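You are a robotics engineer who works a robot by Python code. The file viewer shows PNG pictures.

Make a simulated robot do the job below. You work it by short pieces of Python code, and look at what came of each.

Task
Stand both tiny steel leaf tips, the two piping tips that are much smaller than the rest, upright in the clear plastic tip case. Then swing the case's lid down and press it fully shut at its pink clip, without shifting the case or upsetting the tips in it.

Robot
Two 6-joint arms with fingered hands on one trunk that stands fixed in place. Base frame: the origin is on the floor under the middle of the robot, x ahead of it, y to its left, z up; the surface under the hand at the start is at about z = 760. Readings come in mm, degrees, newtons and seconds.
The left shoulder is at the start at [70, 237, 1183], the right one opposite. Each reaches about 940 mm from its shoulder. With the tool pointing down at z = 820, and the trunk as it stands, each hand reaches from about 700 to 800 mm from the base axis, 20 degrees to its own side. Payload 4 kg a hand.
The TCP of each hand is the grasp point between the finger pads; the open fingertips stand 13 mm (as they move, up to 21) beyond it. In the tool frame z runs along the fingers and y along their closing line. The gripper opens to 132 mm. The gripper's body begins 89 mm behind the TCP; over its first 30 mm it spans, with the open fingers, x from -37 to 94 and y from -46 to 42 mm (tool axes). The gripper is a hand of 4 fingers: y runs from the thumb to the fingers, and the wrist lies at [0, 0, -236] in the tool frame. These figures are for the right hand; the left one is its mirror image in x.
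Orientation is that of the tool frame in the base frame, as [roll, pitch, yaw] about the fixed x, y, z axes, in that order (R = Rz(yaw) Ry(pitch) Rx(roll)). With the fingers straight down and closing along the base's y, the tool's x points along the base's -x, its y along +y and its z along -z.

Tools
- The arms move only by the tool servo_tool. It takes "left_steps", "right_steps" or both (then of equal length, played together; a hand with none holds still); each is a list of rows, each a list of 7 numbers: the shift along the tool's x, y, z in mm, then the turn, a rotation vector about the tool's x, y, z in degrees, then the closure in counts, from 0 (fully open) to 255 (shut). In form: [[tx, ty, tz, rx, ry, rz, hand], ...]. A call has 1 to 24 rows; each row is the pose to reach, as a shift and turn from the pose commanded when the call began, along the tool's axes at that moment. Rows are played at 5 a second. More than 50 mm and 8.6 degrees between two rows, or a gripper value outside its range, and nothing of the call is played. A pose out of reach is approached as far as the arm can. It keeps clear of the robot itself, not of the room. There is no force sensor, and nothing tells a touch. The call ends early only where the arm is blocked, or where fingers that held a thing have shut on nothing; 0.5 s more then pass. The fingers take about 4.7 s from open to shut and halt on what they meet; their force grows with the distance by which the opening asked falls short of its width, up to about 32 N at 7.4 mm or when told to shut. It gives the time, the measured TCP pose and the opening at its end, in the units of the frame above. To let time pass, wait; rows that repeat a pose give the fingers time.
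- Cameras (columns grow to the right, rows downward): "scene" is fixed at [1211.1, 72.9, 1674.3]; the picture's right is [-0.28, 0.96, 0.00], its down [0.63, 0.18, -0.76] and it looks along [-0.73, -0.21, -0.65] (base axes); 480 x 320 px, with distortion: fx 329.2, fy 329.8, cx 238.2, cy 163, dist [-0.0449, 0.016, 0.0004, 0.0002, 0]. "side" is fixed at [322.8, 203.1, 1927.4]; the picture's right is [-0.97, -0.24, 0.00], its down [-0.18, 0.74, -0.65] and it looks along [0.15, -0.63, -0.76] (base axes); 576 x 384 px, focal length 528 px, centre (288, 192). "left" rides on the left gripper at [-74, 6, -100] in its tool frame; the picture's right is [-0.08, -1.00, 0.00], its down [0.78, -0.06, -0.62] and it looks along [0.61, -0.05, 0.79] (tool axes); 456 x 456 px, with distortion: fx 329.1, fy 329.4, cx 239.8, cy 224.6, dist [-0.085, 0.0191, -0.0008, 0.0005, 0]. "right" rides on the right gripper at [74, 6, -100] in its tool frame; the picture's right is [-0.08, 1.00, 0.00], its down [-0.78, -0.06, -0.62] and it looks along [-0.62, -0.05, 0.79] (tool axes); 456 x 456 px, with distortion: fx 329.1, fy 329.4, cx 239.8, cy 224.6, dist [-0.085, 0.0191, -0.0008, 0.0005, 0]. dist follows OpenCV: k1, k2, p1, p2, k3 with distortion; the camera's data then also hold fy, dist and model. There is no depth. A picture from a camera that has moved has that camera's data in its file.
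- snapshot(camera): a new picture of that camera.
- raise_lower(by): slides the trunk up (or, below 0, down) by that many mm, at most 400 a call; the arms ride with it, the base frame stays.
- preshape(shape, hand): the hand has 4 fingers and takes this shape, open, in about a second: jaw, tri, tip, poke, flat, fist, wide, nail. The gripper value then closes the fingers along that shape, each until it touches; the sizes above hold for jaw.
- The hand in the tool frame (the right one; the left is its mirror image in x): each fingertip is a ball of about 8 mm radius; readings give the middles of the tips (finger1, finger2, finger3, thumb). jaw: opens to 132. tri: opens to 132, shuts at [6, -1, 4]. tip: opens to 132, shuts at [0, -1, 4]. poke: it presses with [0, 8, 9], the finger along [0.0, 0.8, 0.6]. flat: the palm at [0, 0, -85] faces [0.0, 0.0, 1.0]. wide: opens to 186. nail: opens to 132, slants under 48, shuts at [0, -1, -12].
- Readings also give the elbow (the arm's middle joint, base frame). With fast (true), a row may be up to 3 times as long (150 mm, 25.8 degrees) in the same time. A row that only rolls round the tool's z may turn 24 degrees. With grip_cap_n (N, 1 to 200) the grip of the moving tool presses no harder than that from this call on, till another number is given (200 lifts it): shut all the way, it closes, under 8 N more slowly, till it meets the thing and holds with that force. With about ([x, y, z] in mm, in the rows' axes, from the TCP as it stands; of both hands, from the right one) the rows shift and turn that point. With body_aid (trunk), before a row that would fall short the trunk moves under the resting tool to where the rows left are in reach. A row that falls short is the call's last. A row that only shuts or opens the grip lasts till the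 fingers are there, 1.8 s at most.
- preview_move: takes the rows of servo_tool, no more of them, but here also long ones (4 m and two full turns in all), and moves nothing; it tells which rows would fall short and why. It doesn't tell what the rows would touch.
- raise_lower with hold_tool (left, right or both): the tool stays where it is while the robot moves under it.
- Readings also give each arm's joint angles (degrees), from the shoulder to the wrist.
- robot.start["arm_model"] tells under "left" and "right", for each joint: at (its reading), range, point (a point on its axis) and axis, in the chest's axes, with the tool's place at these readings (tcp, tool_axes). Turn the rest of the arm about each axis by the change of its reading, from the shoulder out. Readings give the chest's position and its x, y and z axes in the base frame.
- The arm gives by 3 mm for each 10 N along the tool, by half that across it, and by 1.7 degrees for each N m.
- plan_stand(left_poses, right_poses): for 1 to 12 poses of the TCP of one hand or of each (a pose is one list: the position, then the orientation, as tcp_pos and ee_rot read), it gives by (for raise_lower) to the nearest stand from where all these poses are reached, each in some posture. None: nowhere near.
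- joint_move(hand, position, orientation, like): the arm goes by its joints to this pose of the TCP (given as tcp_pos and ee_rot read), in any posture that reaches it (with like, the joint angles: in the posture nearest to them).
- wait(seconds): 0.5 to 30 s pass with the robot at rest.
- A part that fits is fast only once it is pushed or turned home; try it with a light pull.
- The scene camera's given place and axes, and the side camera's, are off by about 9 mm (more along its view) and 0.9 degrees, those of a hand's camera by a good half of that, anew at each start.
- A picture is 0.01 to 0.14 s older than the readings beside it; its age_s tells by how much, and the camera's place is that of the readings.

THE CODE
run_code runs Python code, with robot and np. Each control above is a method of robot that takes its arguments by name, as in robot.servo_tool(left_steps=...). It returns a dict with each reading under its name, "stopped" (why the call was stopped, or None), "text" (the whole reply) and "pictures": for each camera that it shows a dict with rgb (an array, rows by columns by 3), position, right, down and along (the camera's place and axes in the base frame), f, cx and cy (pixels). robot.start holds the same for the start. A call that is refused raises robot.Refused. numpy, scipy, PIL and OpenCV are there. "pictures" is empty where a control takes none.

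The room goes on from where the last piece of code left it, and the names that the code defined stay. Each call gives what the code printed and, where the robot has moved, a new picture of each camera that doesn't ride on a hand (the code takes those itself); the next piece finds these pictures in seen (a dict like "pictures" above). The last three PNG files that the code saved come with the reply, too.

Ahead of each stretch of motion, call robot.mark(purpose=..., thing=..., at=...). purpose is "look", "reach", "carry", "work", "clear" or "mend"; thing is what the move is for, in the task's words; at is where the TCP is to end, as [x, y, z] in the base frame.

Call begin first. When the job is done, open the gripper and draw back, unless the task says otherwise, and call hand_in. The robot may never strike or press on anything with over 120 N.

Request:
begin()

```text
The code runs in /workdir/runs/start0.
clock: 0.0
left_tcp_pos: [435.3, 370.2, 1062.3]
left_ee_rot: [-180.0, 0.1, 179.9]
left_grip_width: 131.8
left_shape: jaw
left_fingertips: [[-22.6, 73.7, 4.9], [-0.1, 74.7, 5.2], [22.8, 74.5, 5.2], [1.0, -76.0, 3.7]]
left_joint angles: [-8.6, 141.9, 0.0, 119.8, -45.4, 58.9, -69.0]
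left_elbow: [142.1, 459.3, 1459.3]
right_tcp_pos: [328.9, -411.2, 1148.3]
right_ee_rot: [179.9, 0.1, -180.0]
right_grip_width: 132.0
right_shape: jaw
right_fingertips: [[23.4, 73.7, 5.5], [0.4, 73.9, 5.1], [-22.9, 73.5, 4.9], [0.5, -74.8, 4.3]]
right_joint angles: [30.1, 104.3, 0.0, 126.5, -60.7, 106.0, 126.9]
right_elbow: [54.0, -583.9, 1275.3]
trunk travel left (down, up): [-665.0, 275.0]
chest position: [0.3, -1.4, 1182.8]
chest axes: [[1.0, -0.0001, -0.0002], [0.0001, 1.0, 0.0], [0.0002, 0.0, 1.0]]
at 0 s; pictures: scene, side
```

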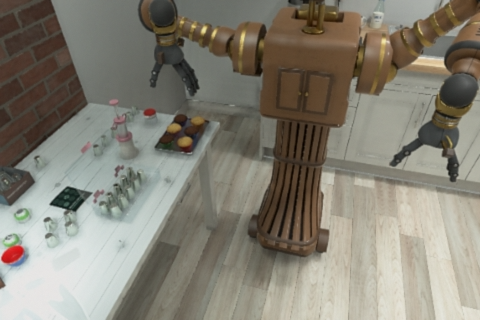

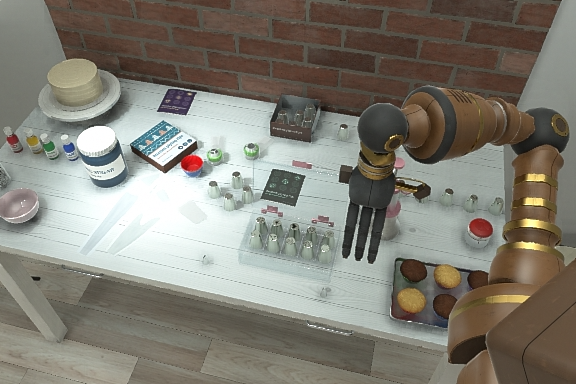

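```python
from PIL import Image
import cv2, json
print(robot.start.keys())
print(robot.start["arm_model"])
P=robot.start["pictures"]
for k,v in P.items():
    print(k,{a:b for a,b in v.items() if a!='rgb'})
def save(img,name,s=1,box=None):
    im=Image.fromarray(img)
    if box: im=im.crop(box)
    im=im.resize((int(im.width*s),int(im.height*s)),Image.LANCZOS)
    im.save(name)
save(P['side']['rgb'],'a.png',5,(180,130,420,330))
save(P['scene']['rgb'],'b.png',5,(0,90,230,290))
r=robot.snapshot(camera='right')
print(r['text'])
print({a:b for a,b in r['pictures']['right'].items() if a!='rgb'})
save(r['pictures']['right']['rgb'],'c.png',2)
```

```text
dict_keys(['stopped', 'text', 'clock', 'left_tcp_pos', 'left_ee_rot', 'left_grip_width', 'left_shape', 'left_fingertips', 'left_joint angles', 'left_elbow', 'right_tcp_pos', 'right_ee_rot', 'right_grip_width', 'right_shape', 'right_fingertips', 'right_joint angles', 'right_elbow', 'trunk travel left (down, up)', 'chest position', 'chest axes', 'pictures', 'arm_model'])
{'left': {'at': [-8.63, 141.9, 0.0, 119.77, -45.43, 58.89, -69.03], 'range': [[-66.0, 170.0], [-23.0, 147.0], [0.0, 0.0], [2.0, 144.0], [-164.0, 164.0], [-115.0, 115.0], [-172.0, 172.0]], 'point': [[69.7, 163.8, 0.3], [69.7, 236.7, 0.3], [82.4, 303.1, 83.9], [142.9, 457.9, 274.4], [248.9, 441.1, 236.8], [434.6, 370.0, 116.8], [434.6, 370.0, 61.8]], 'axis': [[0.0, -1.0, 0.0], [0.9887, 0.0, -0.1499], [0.0, 0.0, 0.0], [-0.0925, 0.7869, -0.6101], [-0.7997, 0.3064, 0.5164], [0.3578, 0.9338, 0.0], [-0.0003, 0.0001, 1.0]], 'slides': [False, False, False, False, False, False, False], 'tcp': [434.7, 370.0, -119.5], 'tool_axes': [[-1.0, 0.0, -0.0003], [0.0, 1.0, -0.0001], [0.0003, -0.0001, -1.0]]}, 'right': {'at': [30.14, 104.31, 0.0, 126.53, -60.73, 106.0, 126.86], 'range':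 [[-66.0, 170.0], [-23.0, 147.0], [0.0, 0.0], [2.0, 144.0], [-164.0, 164.0], [-115.0, 115.0], [-172.0, 172.0]], 'point': [[69.7, -163.8, 0.3], [69.7, -236.7, 0.3], [56.4, -340.9, 23.2], [52.2, -584.0, 92.6], [149.2, -545.3, 137.5], [327.8, -411.3, 201.7], [327.9, -411.3, 146.7]], 'axis': [[0.0, -1.0, 0.0], [-0.8646, 0.0, -0.5024], [0.0, 0.0, 0.0], [-0.4868, 0.2472, 0.8378], [0.7687, 0.5768, 0.2764], [-0.6, 0.8, -0.001], [0.0012, -0.0003, -1.0]], 'slides': [False, False, False, False, False, False, False], 'tcp': [328.1, -411.4, -34.6], 'tool_axes': [[-1.0, -0.0001, -0.0012], [-0.0001, 1.0, -0.0003], [0.0012, -0.0003, -1.0]]}}
scene {'position': array([1211.1,   72.9, 1674.3]), 'right': array([-0.2759,  0.9612,  0.    ]), 'down': array([ 0.628 ,  0.1802, -0.757 ]), 'along': array([-0.7277, -0.2088, -0.6534]), 'f': 329.2, 'cx': 238.2, 'cy': 163.0, 'fy': 329.8, 'dist': array([-0.0449,  0.016 ,  0.0004,  0.0002,  0.    ]), 'model': 'radial', 'age_s': 0.095}
right {'position': array([ 254.1, -405.9, 1247. ]), 'right': array([ 7.820e-02,  9.969e-01, -4.000e-04]), 'down': array([ 0.784 , -0.0613,  0.6176]), 'along': array([ 0.6158, -0.0486, -0.7865]), 'f': 329.1, 'cx': 239.8, 'cy': 224.6, 'fy': 329.4, 'dist': array([-0.085 ,  0.0191, -0.0008,  0.0005,  0.    ]), 'model': 'radial', 'age_s': 0.092}
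left {'position': array([ 510. ,  376.3, 1163.5]), 'right': array([ 7.73e-02, -9.97e-01, -1.00e-04]), 'down': array([-0.7844, -0.0609,  0.6172]), 'along': array([-0.6154, -0.0476, -0.7868]), 'f': 329.1, 'cx': 239.8, 'cy': 224.6, 'fy': 329.4, 'dist': array([-0.085 ,  0.0191, -0.0008,  0.0005,  0.    ]), 'model': 'radial', 'age_s': 0.102}
side {'position': array([ 322.8,  203.1, 1927.4]), 'right': array([-0.9714, -0.2376,  0.    ]), 'down': array([-0.1807,  0.7388, -0.6492]), 'along': array([ 0.1542, -0.6306, -0.7606]), 'f': 527.5, 'cx': 288.0, 'cy': 192.0, 'age_s': 0.11}
taken
{'position': array([ 254.1, -405.9, 1247. ]), 'right': array([ 7.820e-02,  9.969e-01, -4.000e-04]), 'down': array([ 0.784 , -0.0613,  0.6176]), 'along': array([ 0.6158, -0.0486, -0.7865]), 'f': 329.1, 'cx': 239.8, 'cy': 224.6, 'fy': 329.4, 'dist': array([-0.085 ,  0.0191, -0.0008,  0.0005,  0.    ]), 'model': 'radial', 'age_s': 0.092}
at 0 s; pictures: a.png, b.png, c.png
```

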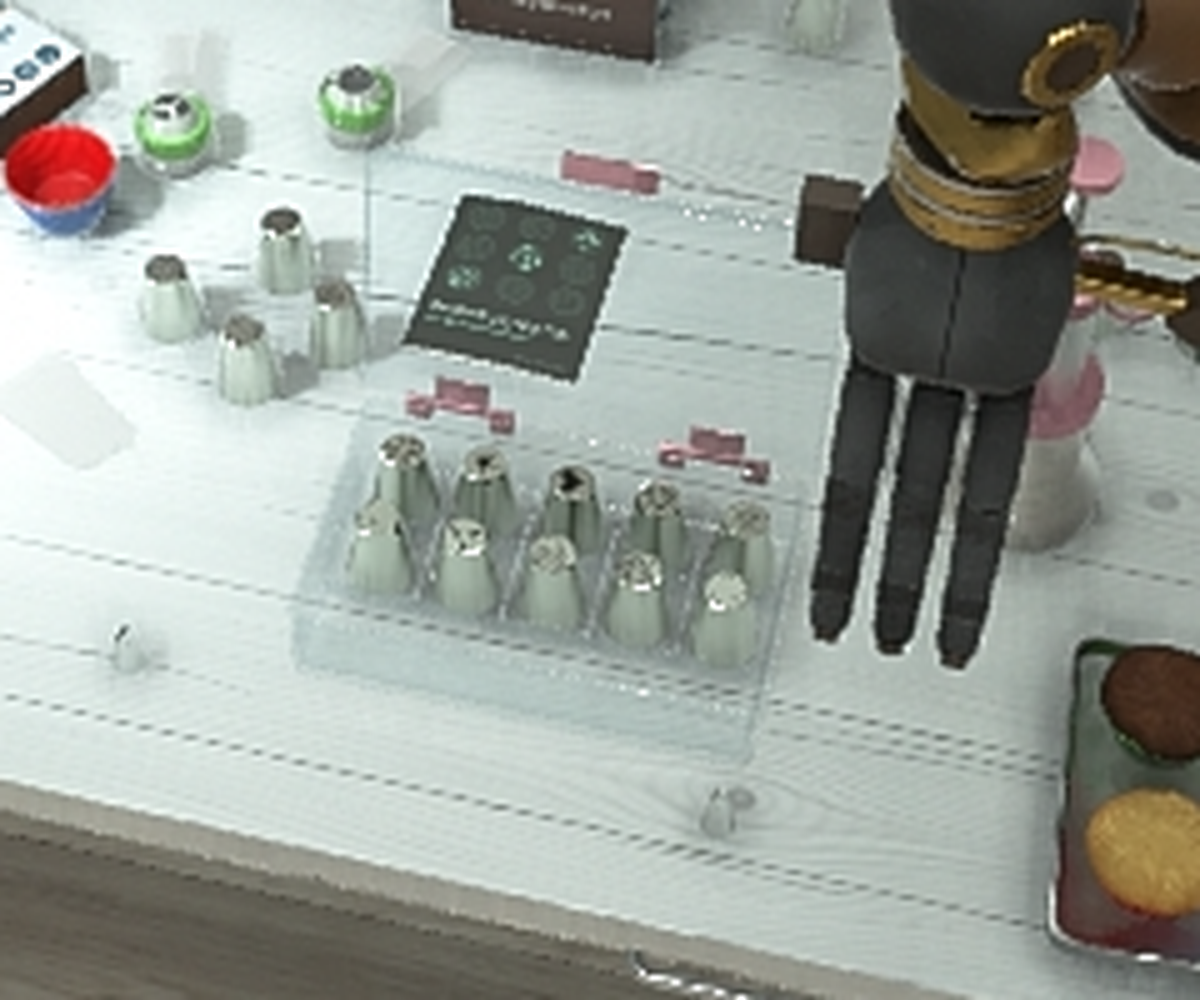

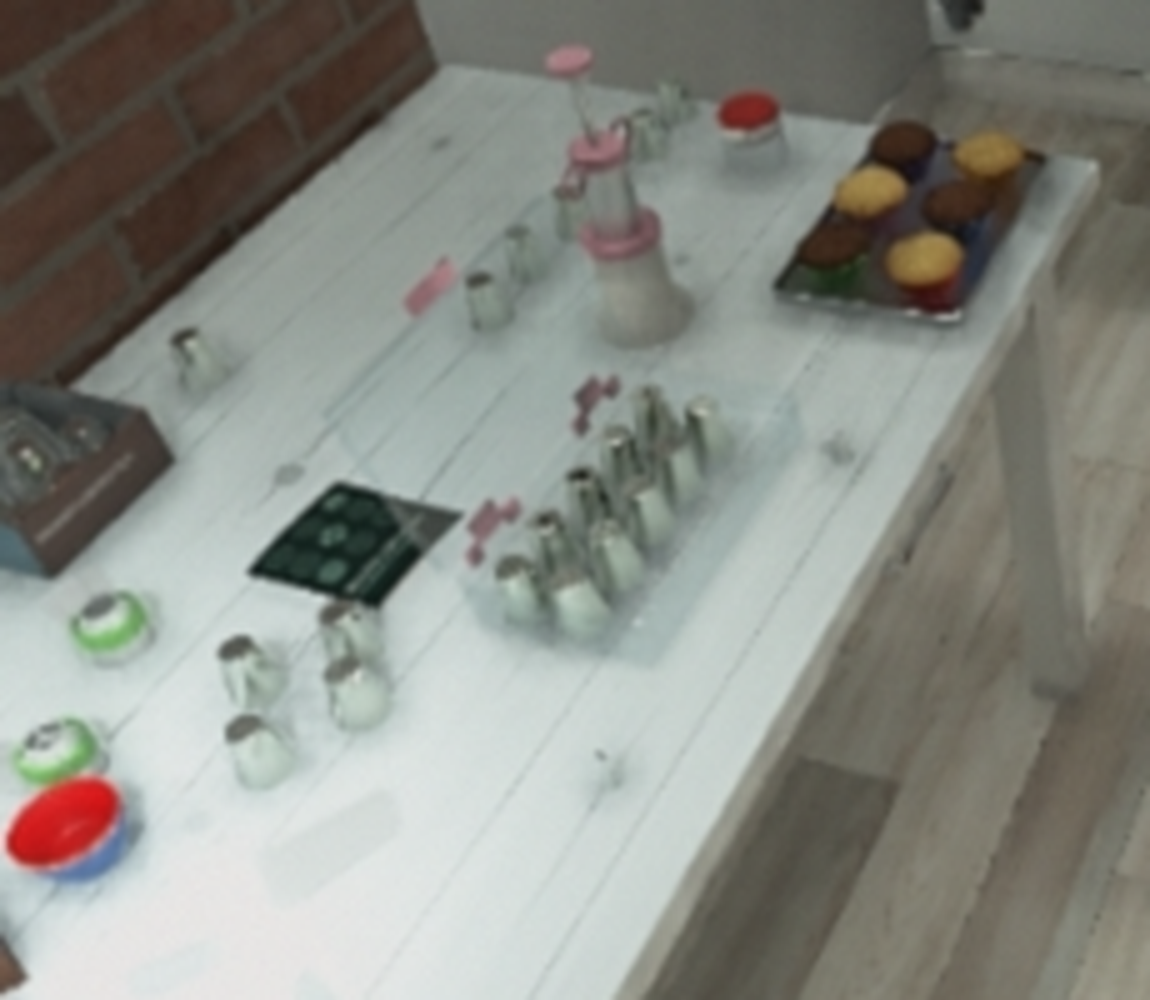

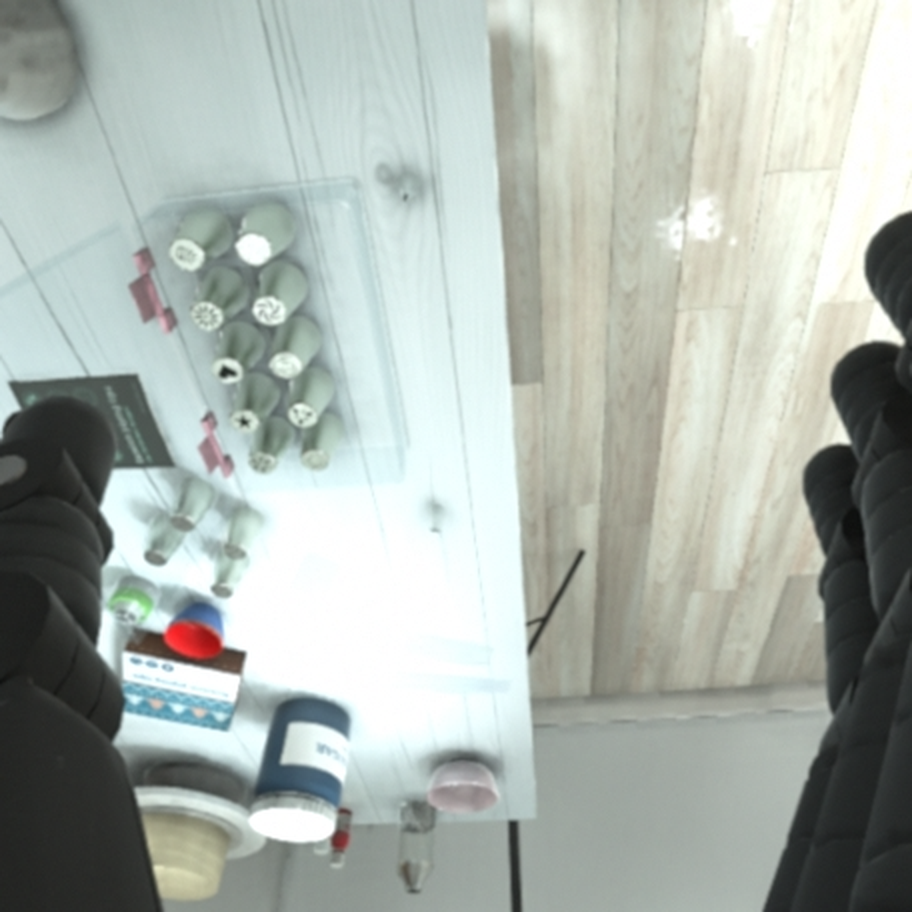

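```python
from scipy.spatial.transform import Rotation as Rot
from scipy.optimize import least_squares
H0=r['pictures']['right']; S0=P['side']; C0=P['scene']
def Kd(c):
    K=np.array([[c['f'],0,c['cx']],[0,c.get('fy',c['f']),c['cy']],[0,0,1.]])
    return K,np.array(c.get('dist',np.zeros(5)),float)
def Rc(c):
    R=np.array([c['right'],c['down'],c['along']],float)
    u,s,vt=np.linalg.svd(R); return u@vt
def ray(c,uv):
    K,d=Kd(c)
    p=cv2.undistortPointsIter(np.array([[uv]],float),K,d,None,None,(3,50,1e-9))[0,0]
    v=Rc(c).T@np.array([p[0],p[1],1]); return np.array(c['position'],float),v/np.linalg.norm(v)
def onz(c,uv,z):
    o,v=ray(c,uv); return o+v*(z-o[2])/v[2]
def proj(c,X):
    K,d=Kd(c); X=np.atleast_2d(np.array(X,float))
    Xc=(X-c['position'])@Rc(c).T
    return cv2.projectPoints(Xc,np.zeros(3),np.zeros(3),K,d)[0].reshape(-1,2)
def tri(obs):
    A=np.zeros((3,3));b=np.zeros(3)
    for c,uv in obs:
        o,v=ray(c,uv);M=np.eye(3)-np.outer(v,v);A+=M;b+=M@o
    X=np.linalg.solve(A,b)
    X=least_squares(lambda X:np.concatenate([proj(c,X)[0]-uv for c,uv in obs]),X).x
    return X,[np.round(proj(c,X)[0]-uv,1).tolist() for c,uv in obs]
from PIL import ImageDraw
def zoom(c,name,box,s,con=None,grid=10,pts=None,lines=None):
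    img=c['rgb'] if isinstance(c,dict) else c
    a=img[box[1]:box[3],box[0]:box[2]].astype(float)
    if con: a=np.clip((a-con[0])/(con[1]-con[0]),0,1)*255
    a=cv2.resize(a.astype(np.float32),None,fx=s,fy=s,interpolation=cv2.INTER_CUBIC)
    im=Image.fromarray(np.clip(a,0,255).astype(np.uint8)); d=ImageDraw.Draw(im)
    T=lambda u,v:((u-box[0]+.5)*s,(v-box[1]+.5)*s)
    if grid:
        for u in range((box[0]//grid+1)*grid,box[2],grid):
            x=T(u,0)[0]; d.line([x,0,x,7],fill='red'); d.text((x-8,8),str(u),fill='red')
        for v in range((box[1]//grid+1)*grid,box[3],grid):
            y=T(0,v)[1]; d.line([0,y,7,y],fill='red'); d.text((9,y-5),str(v),fill='red')
    if pts is not None:
        for u,v in pts:
            x,y=T(u,v); d.ellipse([x-2,y-2,x+2,y+2],outline='red')
    if lines is not None:
        for L in lines:
            d.line([T(*p) for p in L],fill=(255,0,0),width=1)
    im.save(name)
zoom(H0,'a.png',(50,70,250,280),5,con=(110,255))
zoom(S0,'b.png',(190,145,360,305),6,con=(110,255))
zoom(C0,'c.png',(55,125,185,260),7,con=(110,235))
np.set_printoptions(precision=1,suppress=True)
print(onz(S0,(323.5,293),760),onz(C0,(167,180),760),onz(H0,(204,93),760))
print(onz(S0,(205,261),760),onz(C0,(120.5,245),760),onz(H0,(217,257),760))
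```

```text
[ 394.4 -463.3  760. ] [ 372.1 -465.7  760. ] [ 390.2 -468.8  760. ]
[ 714.1 -482.5  760. ] [ 700.4 -480.3  760. ] [ 715.6 -489.   760. ]
at 0 s; pictures: a.png, b.png, c.png
```

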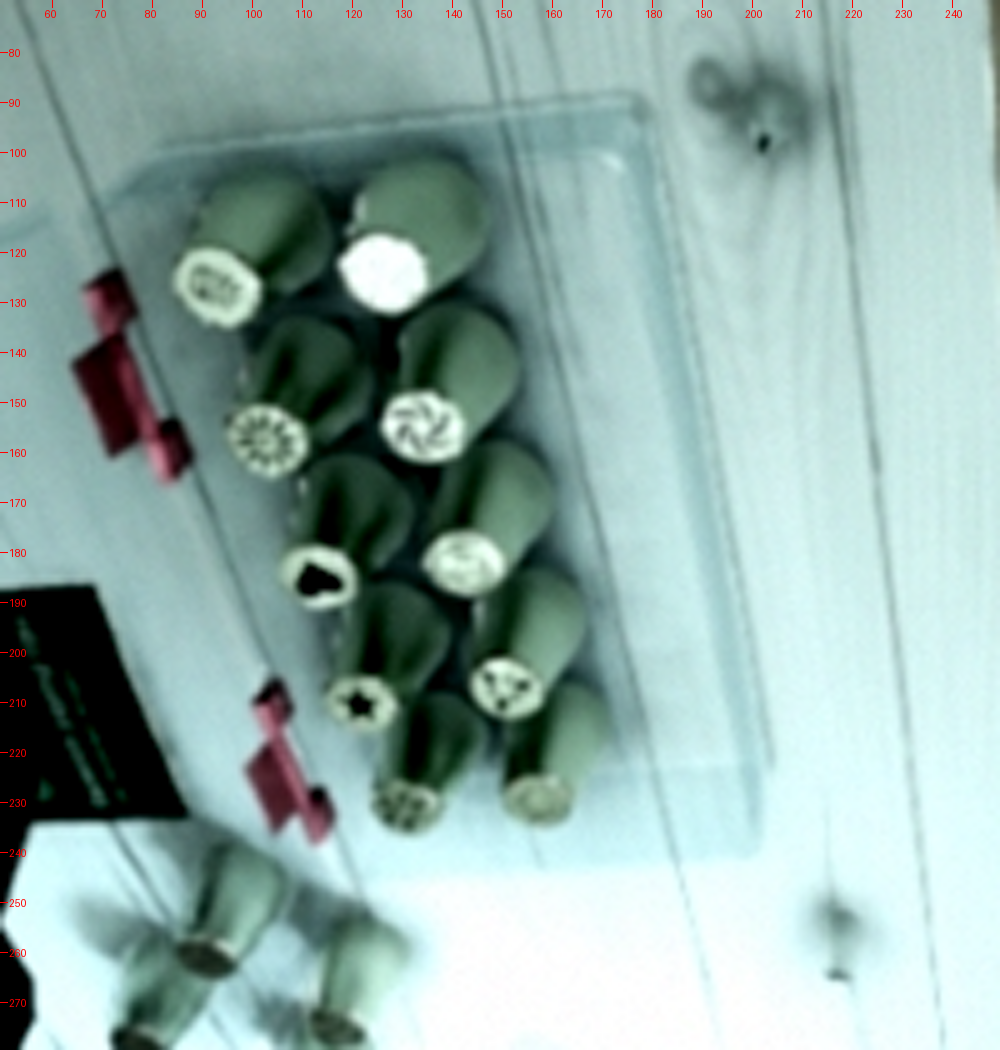

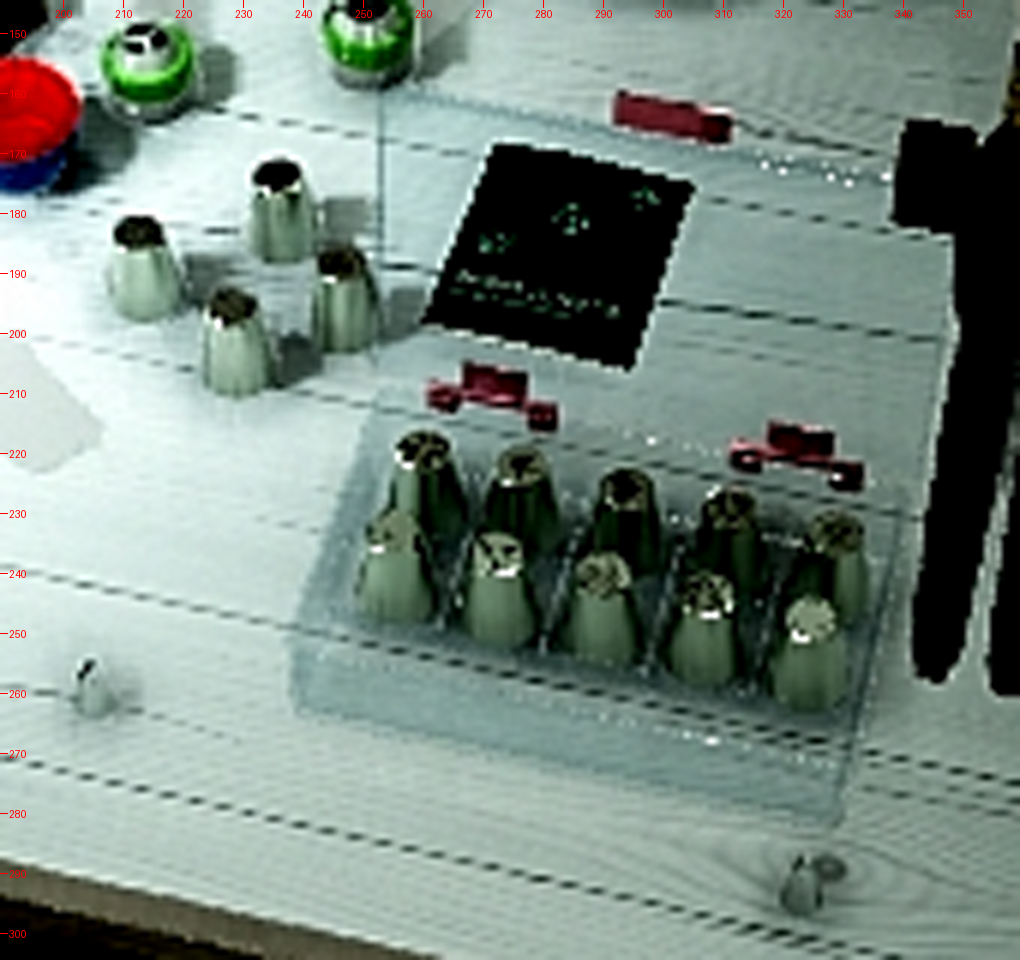

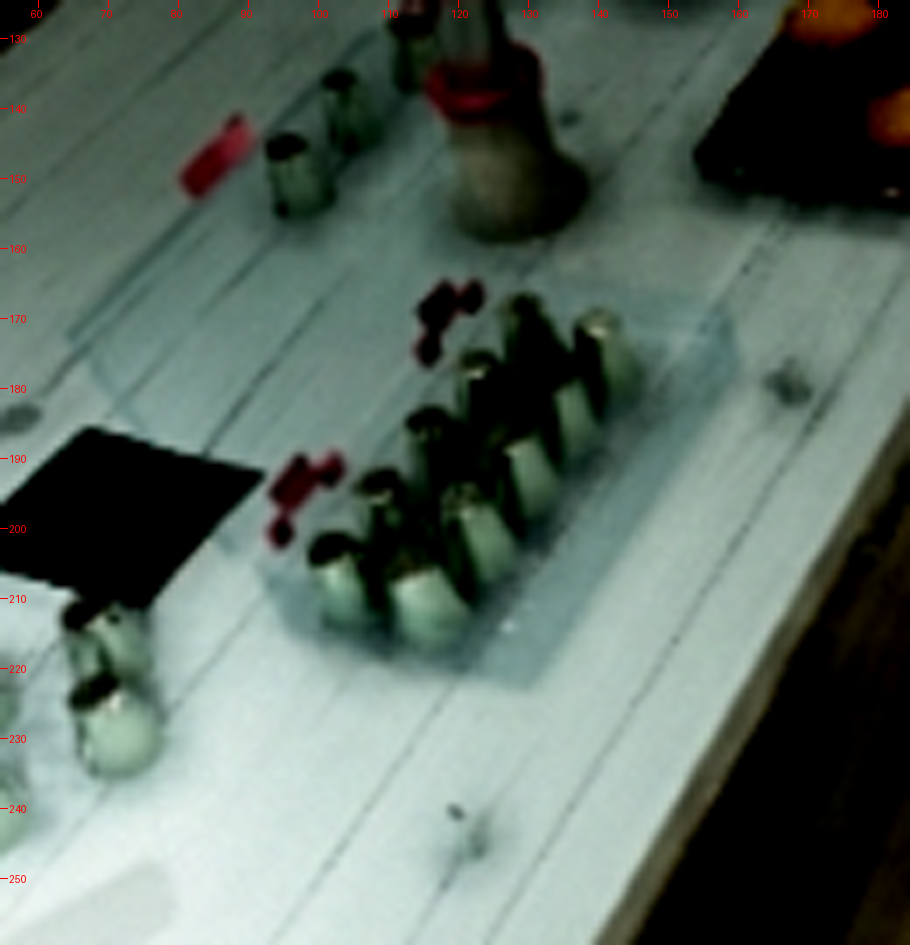

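```python
cams={'H0':H0,'S':S0,'C':C0}
obs={
'B1':{'H0':(93,127),'S':(328.5,233),'C':(129,168.7)},
'B2':{'H0':(103,157.5),'S':(311,229),'C':(123,176.5)},
'B3':{'H0':(113,185),'S':(293.7,225.8),'C':(115.7,184.7)},
'B4':{'H0':(122,210),'S':(276.5,222.3),'C':(109,193.5)},
'B5':{'H0':(131,230.5),'S':(260,219.5),'C':(102,203)},
'F1':{'H0':(126,124),'S':(324.5,247.5),'C':(139.5,171)},
'F2':{'H0':(134,154.7),'S':(307.3,243.7)},
'F3':{'H0':(142,182),'S':(290,240)},
'F4':{'H0':(150.5,206.7),'S':(272.5,236.5)},
'F5':{'H0':(157,229.5),'S':(255.5,233)},
'K1':{'H0':(71,129),'S':(330.5,223.7),'C':(122,167)},
'K2':{'H0':(83,159.5),'S':(313.7,220.3),'C':(115.7,174.5)},
'K3':{'H0':(103.7,210),'S':(279.7,213.8),'C':(101.7,191.5)},
'K4':{'H0':(112.7,232.5),'S':(263.3,210.3),'C':(94.7,200.7)},
'card1':{'H0':(68,186.5),'S':(295,206.2),'C':(92.7,192.3)},
'card2':{'H0':(87.5,233),'S':(259.7,198)},
'card3':{'S':(305.3,175.2),'C':(67.3,185.4)},
'T1top':{'H0':(202,98),'S':(323,287.5)},
'T2top':{'H0':(216.5,264.5),'S':(204,255.5),'C':(119.5,240.5)},
'knot':{'H0':(190.7,85),'S':(327.7,289)},
'clip':{'S':(301.5,163.7),'C':(85.5,147)},
'L1':{'H0':(90.5,261),'S':(246.3,188.3),'C':(66.5,212)},
'L2':{'H0':(117,275),'S':(228.3,195),'C':(68,223)},
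}
def adj(c,p):
    # p: 3 shift in camera axes, 3 rot (deg) in camera axes
    R=Rc(c); d=dict(c); d['position']=np.array(c['position'])+R.T@p[:3]
    R2=Rot.from_rotvec(np.radians(p[3:])).as_matrix()@R
    d['right'],d['down'],d['along']=R2; return d
def BA(zfix={},verbose=True,extra=None):
    names=list(obs)
    X0=np.array([tri([(cams[k],np.array(uv)) for k,uv in obs[n].items()])[0] for n in names])
    hk=[k for k in cams if k[0]=='H']
    def unpack(x):
        g={'H':x[:6],'S':x[6:12],'C':x[12:18]}
        e=x[18:18+6*len(hk)].reshape(-1,6)
        cc={k:adj(c,g[k[0]]+(e[hk.index(k)] if k in hk else 0)) for k,c in cams.items()}
        return g,e,cc,x[18+6*len(hk):].reshape(-1,3)
    def f(x):
        g,e,cc,X=unpack(x)
        res=[g['H']/[3,3,3,.35,.35,.35],g['S']/[6,6,9,.6,.6,.6],g['C']/[6,6,9,.6,.6,.6],(e/[.5,.5,.5,.08,.08,.08]).ravel()]
        for k in cc:
            idx=[i for i,n in enumerate(names) if k in obs[n]]
            if idx: res.append(((proj(cc[k],X[idx])-np.array([obs[names[i]][k] for i in idx]))/(0.7 if k[0]=='H' else 0.4)).ravel())
        for n,(z,s) in zfix.items(): res.append([(X[names.index(n),2]-z)/s])
        if extra: res.append(extra(g,cc,dict(zip(names,X))))
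        return np.concatenate(res)
    s=least_squares(f,np.concatenate([np.zeros(18+6*len(hk)),X0.ravel()]),loss='soft_l1',f_scale=2)
    g,e,cc,X=unpack(s.x)
    if verbose:
        print({k:np.round(v,2).tolist() for k,v in g.items()})
        for n,x in zip(names,X): print(n,x,{k:np.round(proj(cc[k],x)[0]-uv,1).tolist() for k,uv in obs[n].items()})
    return g,cc,dict(zip(names,X))
g,cc,X=BA({'knot':(760,3),'card1':(761,3),'card2':(761,3)})
for nm,c,uv in [('front-left bottom S','S',(328.5,283)),('front right bottom S','S',(238.5,262.5)),('H','H0',(178,88)),('H','H0',(81,99)),('H','H0',(204.5,223))]:
    print(nm,onz(cc[c],uv,760))
print(tri([(cc['S'],np.array((237.7,249))),(cc['H0'],np.array((201.5,240.5)))]))
print(tri([(cc['S'],np.array((331,269.5))),(cc['H0'],np.array((176,100)))]))
print(tri([(cc['S'],np.array((252.7,159))),(cc['C'],np.array((64,173)))]))
zoom(H0,'a.png',(170,60,240,130),12,con=(110,255))
zoom(H0,'b.png',(185,225,255,295),12,con=(150,255))
zoom(S0,'c.png',(330,100,576,340),4)
```

```text
{'H': [0.14, -1.15, 2.35, -0.08, -0.01, -0.31], 'S': [2.97, -2.83, -8.87, -0.12, -0.22, 0.55], 'C': [-0.19, 1.48, 0.11, 0.08, 0.5, -0.29]}
B1 [ 405.4 -621.2  810. ] {'H0': [-0.1, -0.1], 'S': [-0.2, 0.1], 'C': [0.0, -0.1]}
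B2 [ 452.2 -621.8  810.4] {'H0': [0.1, 0.0], 'S': [0.0, 0.2], 'C': [-0.4, -0.2]}
B3 [ 499.7 -622.3  809.6] {'H0': [-0.1, 0.0], 'S': [-0.0, -0.1], 'C': [0.2, 0.1]}
B4 [ 547.  -621.8  810. ] {'H0': [0.1, -0.1], 'S': [-0.0, -0.1], 'C': [-0.0, -0.0]}
B5 [ 593.  -621.4  807.3] {'H0': [-0.3, 0.1], 'S': [-0.1, 0.1], 'C': [0.1, 0.0]}
F1 [ 406.2 -573.8  809.7] {'H0': [-0.1, -0.0], 'S': [-0.1, -0.0], 'C': [0.0, -0.0]}
F2 [ 451.9 -574.4  810.3] {'H0': [0.2, -0.3], 'S': [-0.1, -0.2]}
F3 [ 498.2 -574.8  809.9] {'H0': [0.2, -0.2], 'S': [-0.0, -0.1]}
F4 [ 544.9 -573.4  810.3] {'H0': [-0.1, 0.1], 'S': [0.0, 0.1]}
F5 [ 591.3 -573.3  810.9] {'H0': [0.1, -0.1], 'S': [-0.0, -0.1]}
K1 [ 405.2 -653.2  810.2] {'H0': [0.2, 0.2], 'S': [0.2, -0.1], 'C': [-0.0, 0.1]}
K2 [ 451.7 -652.3  811.5] {'H0': [0.1, -0.1], 'S': [0.0, -0.1], 'C': [0.1, 0.0]}
K3 [ 545.7 -653.3  808.9] {'H0': [0.1, 0.2], 'S': [0.2, -0.2], 'C': [0.2, 0.3]}
K4 [ 592.3 -652.6  809.8] {'H0': [0.2, -0.1], 'S': [0.0, -0.0], 'C': [-0.1, -0.1]}
card1 [ 521.2 -726.8  761.5] {'H0': [0.0, -0.6], 'S': [-0.3, -0.1], 'C': [0.0, -0.1]}
card2 [ 626.8 -730.7  761.6] {'H0': [-0.0, -0.2], 'S': [-0.1, -0.0]}
card3 [ 517.8 -848.8  763.3] {'S': [-0.0, 0.2], 'C': [-0.2, -0.2]}
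T1top [ 386.7 -466.8  793. ] {'H0': [-0.1, 0.4], 'S': [0.2, 0.2]}
T2top [ 706.2 -487.2  787. ] {'H0': [0.1, -0.1], 'S': [-0.0, -0.0], 'C': [-0.0, -0.0]}
knot [ 376.4 -484.6  760.5] {'H0': [-0.2, 0.3], 'S': [0.1, 0.2]}
clip [ 500.2 -696.1  974.4] {'S': [0.0, -0.2], 'C': [0.2, 0.1]}
L1 [ 662.3 -722.4  803.5] {'H0': [0.1, 0.0], 'S': [0.0, -0.0], 'C': [-0.0, 0.0]}
L2 [ 703.2 -683.8  804.9] {'H0': [-0.4, 0.4], 'S': [0.0, 0.3], 'C': [0.0, 0.0]}
front-left bottom S [ 378.2 -503.   760. ]
front right bottom S [ 619.9 -505.1  760. ]
H [ 378.6 -503.2  760. ]
H [ 379.1 -649.3  760. ]
H [ 623.4 -500.8  760. ]
(array([ 615.3, -501.1,  821.7]), [[0.5, 1.8], [-0.8, 1.0]])
(array([ 373.4, -493.2,  837.3]), [[0.8, 0.8], [-0.2, 0.5]])
(array([ 627. , -690.6,  964.5]), [[0.0, -0.3], [0.3, 0.2]])
at 0 s; pictures: a.png, b.png, c.png
```

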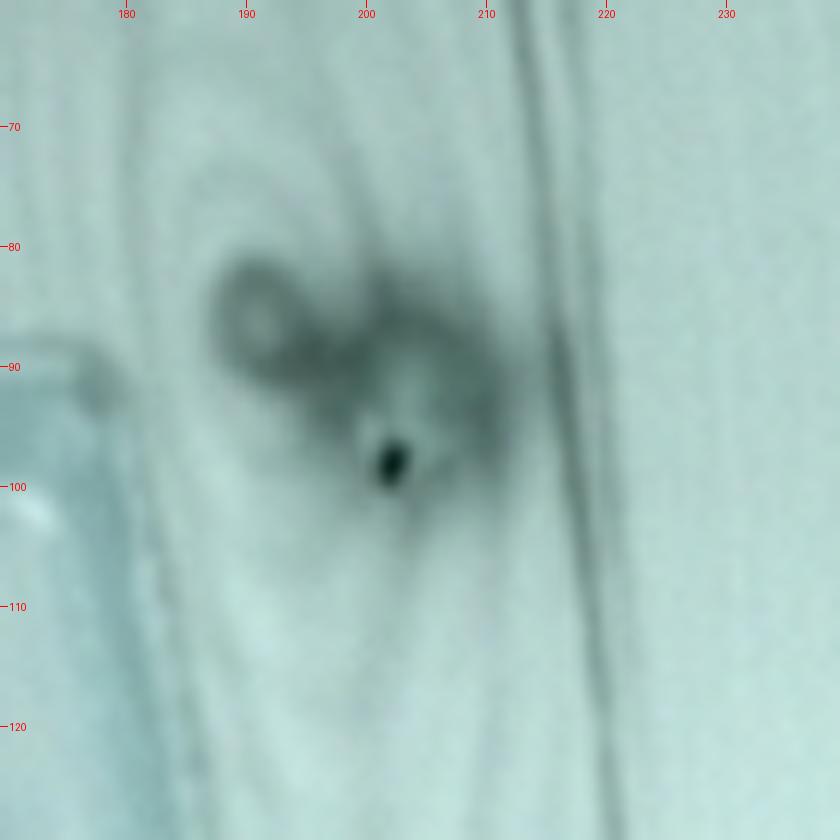

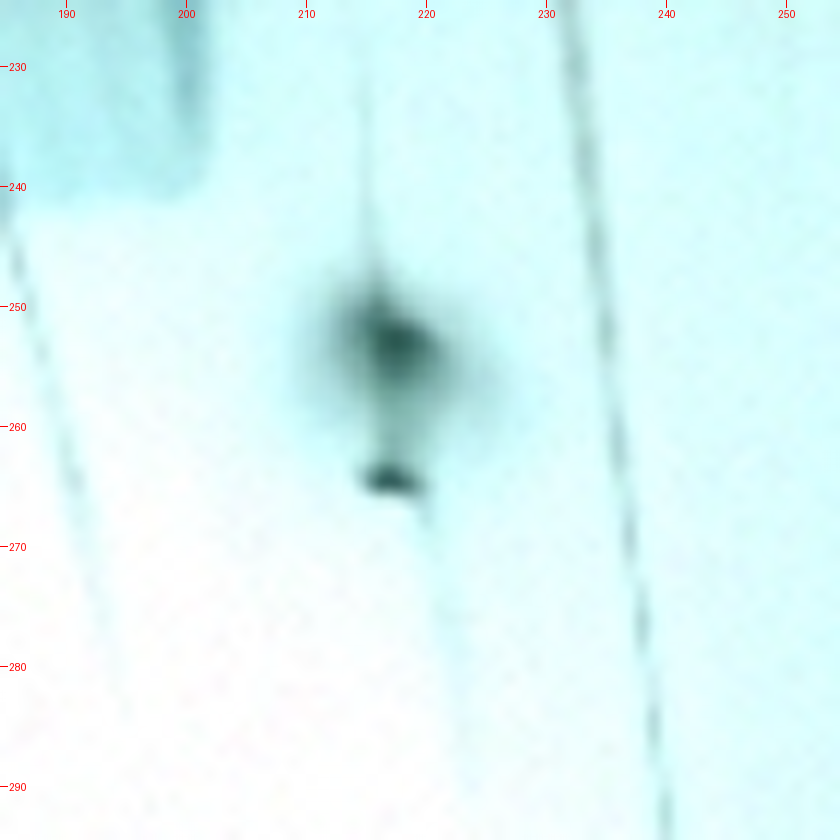

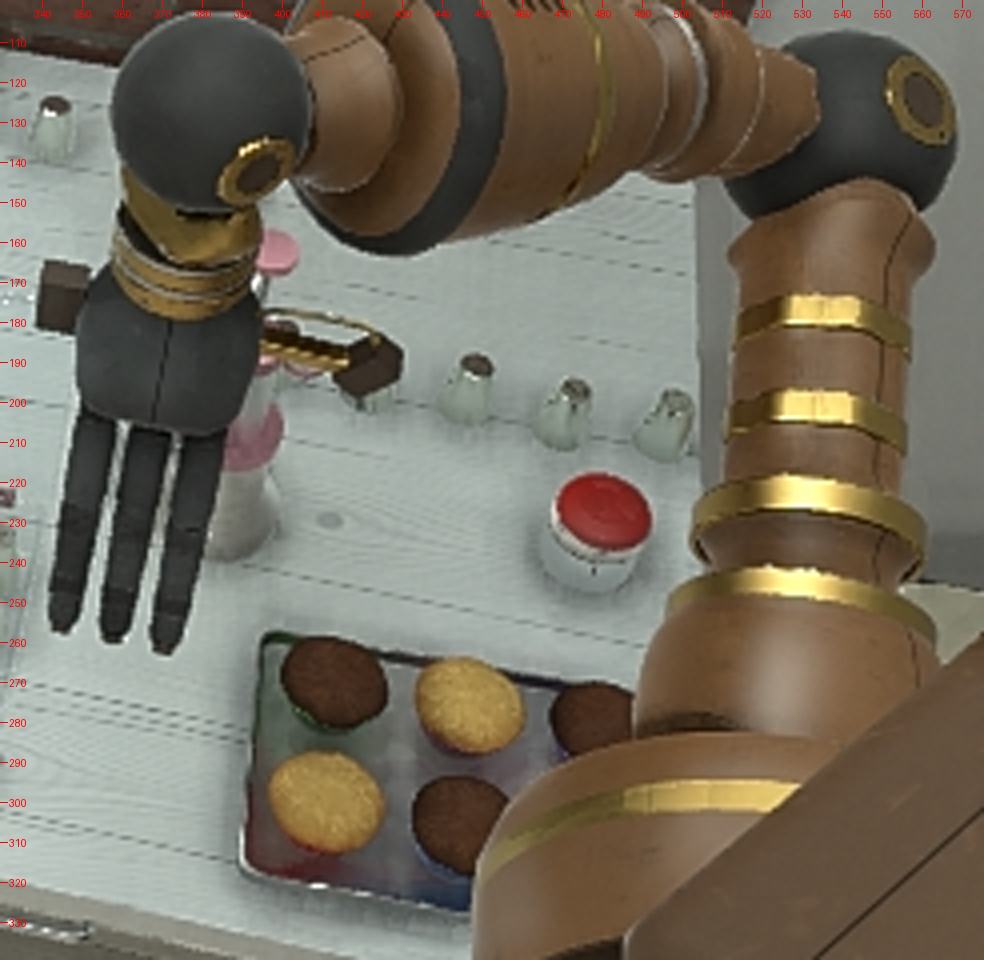

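```python
print('syringe top',tri([(cc['S'],np.array((398.,162))),(cc['C'],np.array((113.5,101.7)))]))
print('tray corners',onz(cc['S'],(395,258),775),onz(cc['S'],(390,317),775))
print('table edge',onz(cc['H0'],(243.5,0),760),onz(cc['H0'],(267,405),760))
robot.mark(purpose='reach',thing='first tiny steel leaf tip',at=[387,-467,780])
st=robot.preshape(shape='tip',hand='right')
print(st['text'])
def eul(R): return Rot.from_matrix(R).as_euler('xyz',degrees=True)
def Rdown(az):
    # fingers down, tool y at azimuth az (deg)
    y=np.array([np.cos(np.radians(az)),np.sin(np.radians(az)),0]);z=np.array([0,0,-1.])
    return np.column_stack([np.cross(y,z),y,z])
e=eul(Rdown(180)).tolist();print(e)
print(robot.plan_stand(right_poses=[[387,-467,780]+e,[706,-487,778]+e,[706,-487,850]+e,[450,-527,780]+e,[450,-527,860]+e])['text'])
h=robot.snapshot(camera='right')['pictures']['right'];save(h['rgb'],'a.png',2)
c=robot.snapshot(camera='scene')['pictures']['scene'];zoom(c,'b.png',(130,20,230,115),9,con=(0,170))
s=robot.snapshot(camera='side')['pictures']['side'];zoom(s,'c.png',(310,150,440,290),6,con=(0,200))
```

```text
syringe top (array([ 267.5, -717.7, 1019.4]), [[0.0, -0.1], [0.2, 0.1]])
tray corners [ 222.8 -611.1  775. ] [ 215.2 -438.2  775. ]
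table edge [ 278.7 -401.7  760. ] [1424.5 -407.6  760. ]
clock: 0.9
left_tcp_pos: [435.3, 370.2, 1062.3]
left_ee_rot: [-180.0, 0.1, 179.9]
left_grip_width: 131.8
left_shape: jaw
left_fingertips: [[-22.6, 73.7, 4.9], [-0.1, 74.7, 5.2], [22.8, 74.5, 5.2], [1.0, -76.0, 3.7]]
left_joint angles: [-8.6, 141.9, 0.0, 119.8, -45.4, 58.9, -69.0]
left_elbow: [142.1, 459.3, 1459.3]
right_tcp_pos: [328.9, -411.3, 1148.3]
right_ee_rot: [179.9, 0.1, -180.0]
right_grip_width: 132.1
right_shape: tip
right_fingertips: [[23.8, 100.3, -9.9], [0.4, 73.9, 5.1], [-22.8, 100.0, -10.4], [-0.1, -76.4, 5.1]]
right_joint angles: [30.1, 104.3, 0.0, 126.5, -60.7, 106.0, 126.9]
right_elbow: [50.2, -580.2, 1274.7]
trunk travel left (down, up): [-665.0, 275.0]
chest position: [0.3, -1.4, 1182.8]
chest axes: [[1.0, -0.0001, -0.0002], [0.0001, 1.0, 0.0], [0.0002, 0.0, 1.0]]
[179.99999999999997, 0.0, -90.00000000000003]
by: None
at 1 s; pictures: scene, side, a.png, b.png, c.png
```

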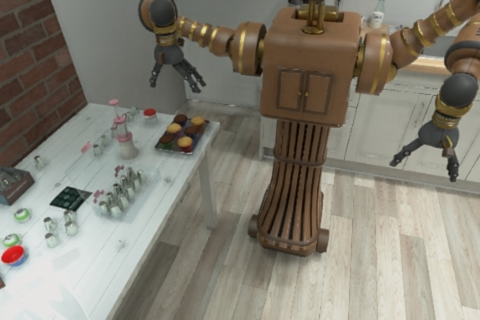

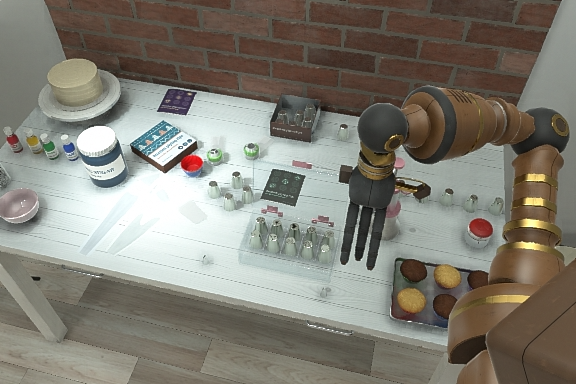

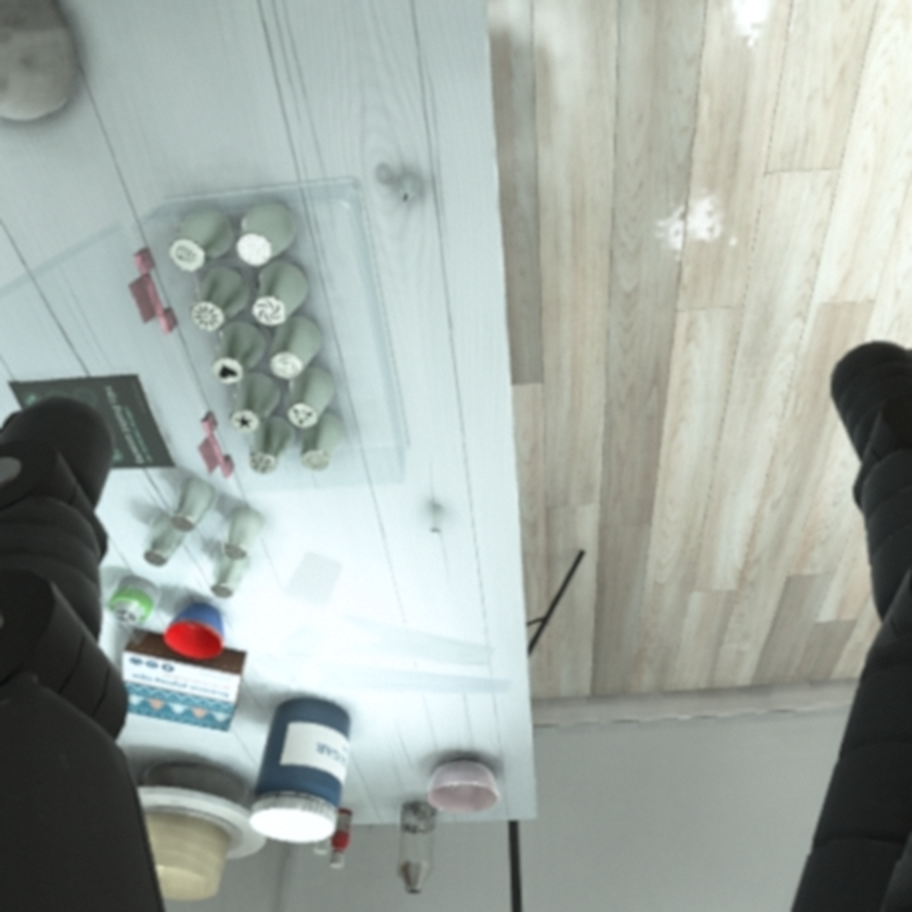

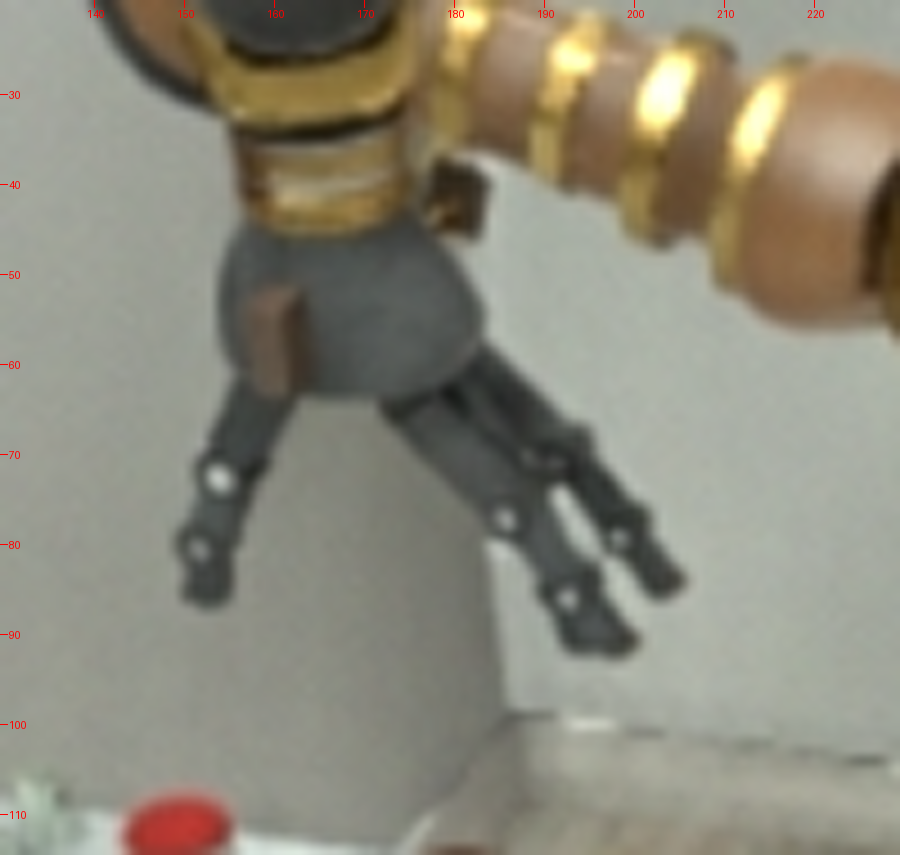

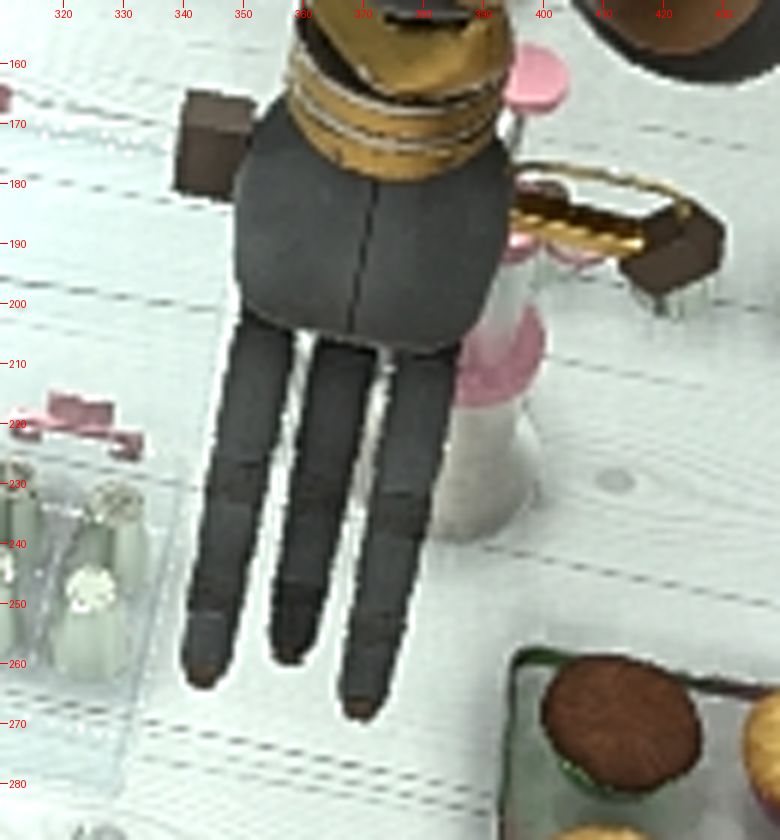

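```python
AM=robot.start['arm_model']['right']
def FK(q,chest):
    T=np.eye(4);pts=[]
    for i in range(7):
        a=np.array(AM['axis'][i],float);p=np.array(AM['point'][i],float)
        pts.append((T@np.r_[p,1])[:3]+chest)
        if np.linalg.norm(a)<.5: continue
        R=Rot.from_rotvec(a/np.linalg.norm(a)*np.radians(q[i]-AM['at'][i])).as_matrix()
        M=np.eye(4);M[:3,:3]=R;M[:3,3]=p-R@p;T=T@M
    return (T@np.r_[AM['tcp'],1])[:3]+chest,T[:3,:3]@np.array(AM['tool_axes']).T,np.array(pts)
def IK(p,R,q0,cz=1182.8):
    ch=np.array([0.5,0,cz])
    def f(x):
        q=np.insert(x,2,0);pp,RR,_=FK(q,ch)
        return np.r_[pp-p,Rot.from_matrix(RR@R.T).as_rotvec()*300,(x-np.delete(q0,2))*1e-3]
    s=least_squares(f,np.delete(np.array(q0,float),2));q=np.insert(s.x,2,0)
    return q,np.linalg.norm(s.fun[:6]),FK(q,ch)[2][3]
q0=np.array(st['right_joint angles'])
tests=[([387,-467,781],180),([706,-487,781],168),([706,-487,850],168),([435,-527,784],180),([560,-527,784],168)]
for cz in (1182.8,1120,1060):
    for p,az in tests:
        q,er,el=IK(np.array(p,float),Rdown(az),q0,cz);print(cz,p,q,round(er,1),el)
for p,az in tests:
    print(p,robot.plan_stand(right_poses=[p+eul(Rdown(az)).tolist()])['text'])
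for x in (680,690,695,700): print(x,robot.plan_stand(right_poses=[[x,-487,781]+eul(Rdown(168)).tolist()])['text'])
```

```text
1182.8 [387, -467, 781] [-18.   75.4   0.  115.8  69.2 280.  205.3] 0.0 [  72.  -583.5 1087.4]
1182.8 [706, -487, 781] [-99.3 159.1   0.   10.2   3.5  71.1  -9.8] 0.2 [ 395.6 -364.7 1098.3]
1182.8 [706, -487, 850] [  64.5   22.1    0.    32.1 -170.6   98.2   -6.8] 0.0 [ 383.3 -371.7 1068.3]
1182.8 [435, -527, 784] [-45.2 116.4   0.  101.  -74.7  40.9  15.1] 0.0 [ 205.2 -557.8 1273.2]
1182.8 [560, -527, 784] [  28.3   37.7    0.    75.4 -145.8  106.5    2.8] 0.0 [ 232.1 -455.9  948.2]
1120 [387, -467, 781] [-17.8  90.    0.  118.3  81.5 284.2 209.4] 12.0 [ 100.  -595.1 1110.8]
1120 [706, -487, 781] [  64.3   22.1    0.    31.3 -170.6   97.3   -6.9] 0.0 [ 383.2 -371.3 1004.7]
1120 [706, -487, 850] [  67.6   22.6    0.    36.8 -171.2  105.8   -6.7] 0.0 [ 388.  -374.5 1023.2]
1120 [435, -527, 784] [-27.7 105.5   0.  104.8 -82.6  59.4  16.6] 0.0 [ 142.4 -582.  1190.8]
1120 [560, -527, 784] [  32.1   40.1    0.    79.6 -143.4  113.9    4.7] 0.0 [ 242.5 -467.4  904.6]
1060 [387, -467, 781] [ -7.6  90.    0.  119.2  86.5 274.1 209.4] 21.6 [ 101.2 -595.1 1056.3]
1060 [706, -487, 781] [  67.    22.6    0.    36.4 -171.1  104.8   -6.6] 0.0 [ 387.1 -374.3  959.7]
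1060 [706, -487, 850] [  72.9   22.6    0.    37.  -173.   111.    -7.2] 0.0 [ 395.5 -374.7  992.8]
1060 [435, -527, 784] [ -6.3  90.    0.  106.7 -91.8  84.1  16.8] 0.4 [ 101.3 -595.1 1057. ]
1060 [560, -527, 784] [  37.4   41.4    0.    81.7 -142.2  121.     5.6] 0.0 [ 258.3 -473.8  865.7]
[387, -467, 781] by: 0.0
[706, -487, 781] by: None
[706, -487, 850] by: None
[435, -527, 784] by: 0.0
[560, -527, 784] by: -100.0
680 by: None
690 by: None
695 by: None
700 by: None
at 1 s; pictures: scene, side
```

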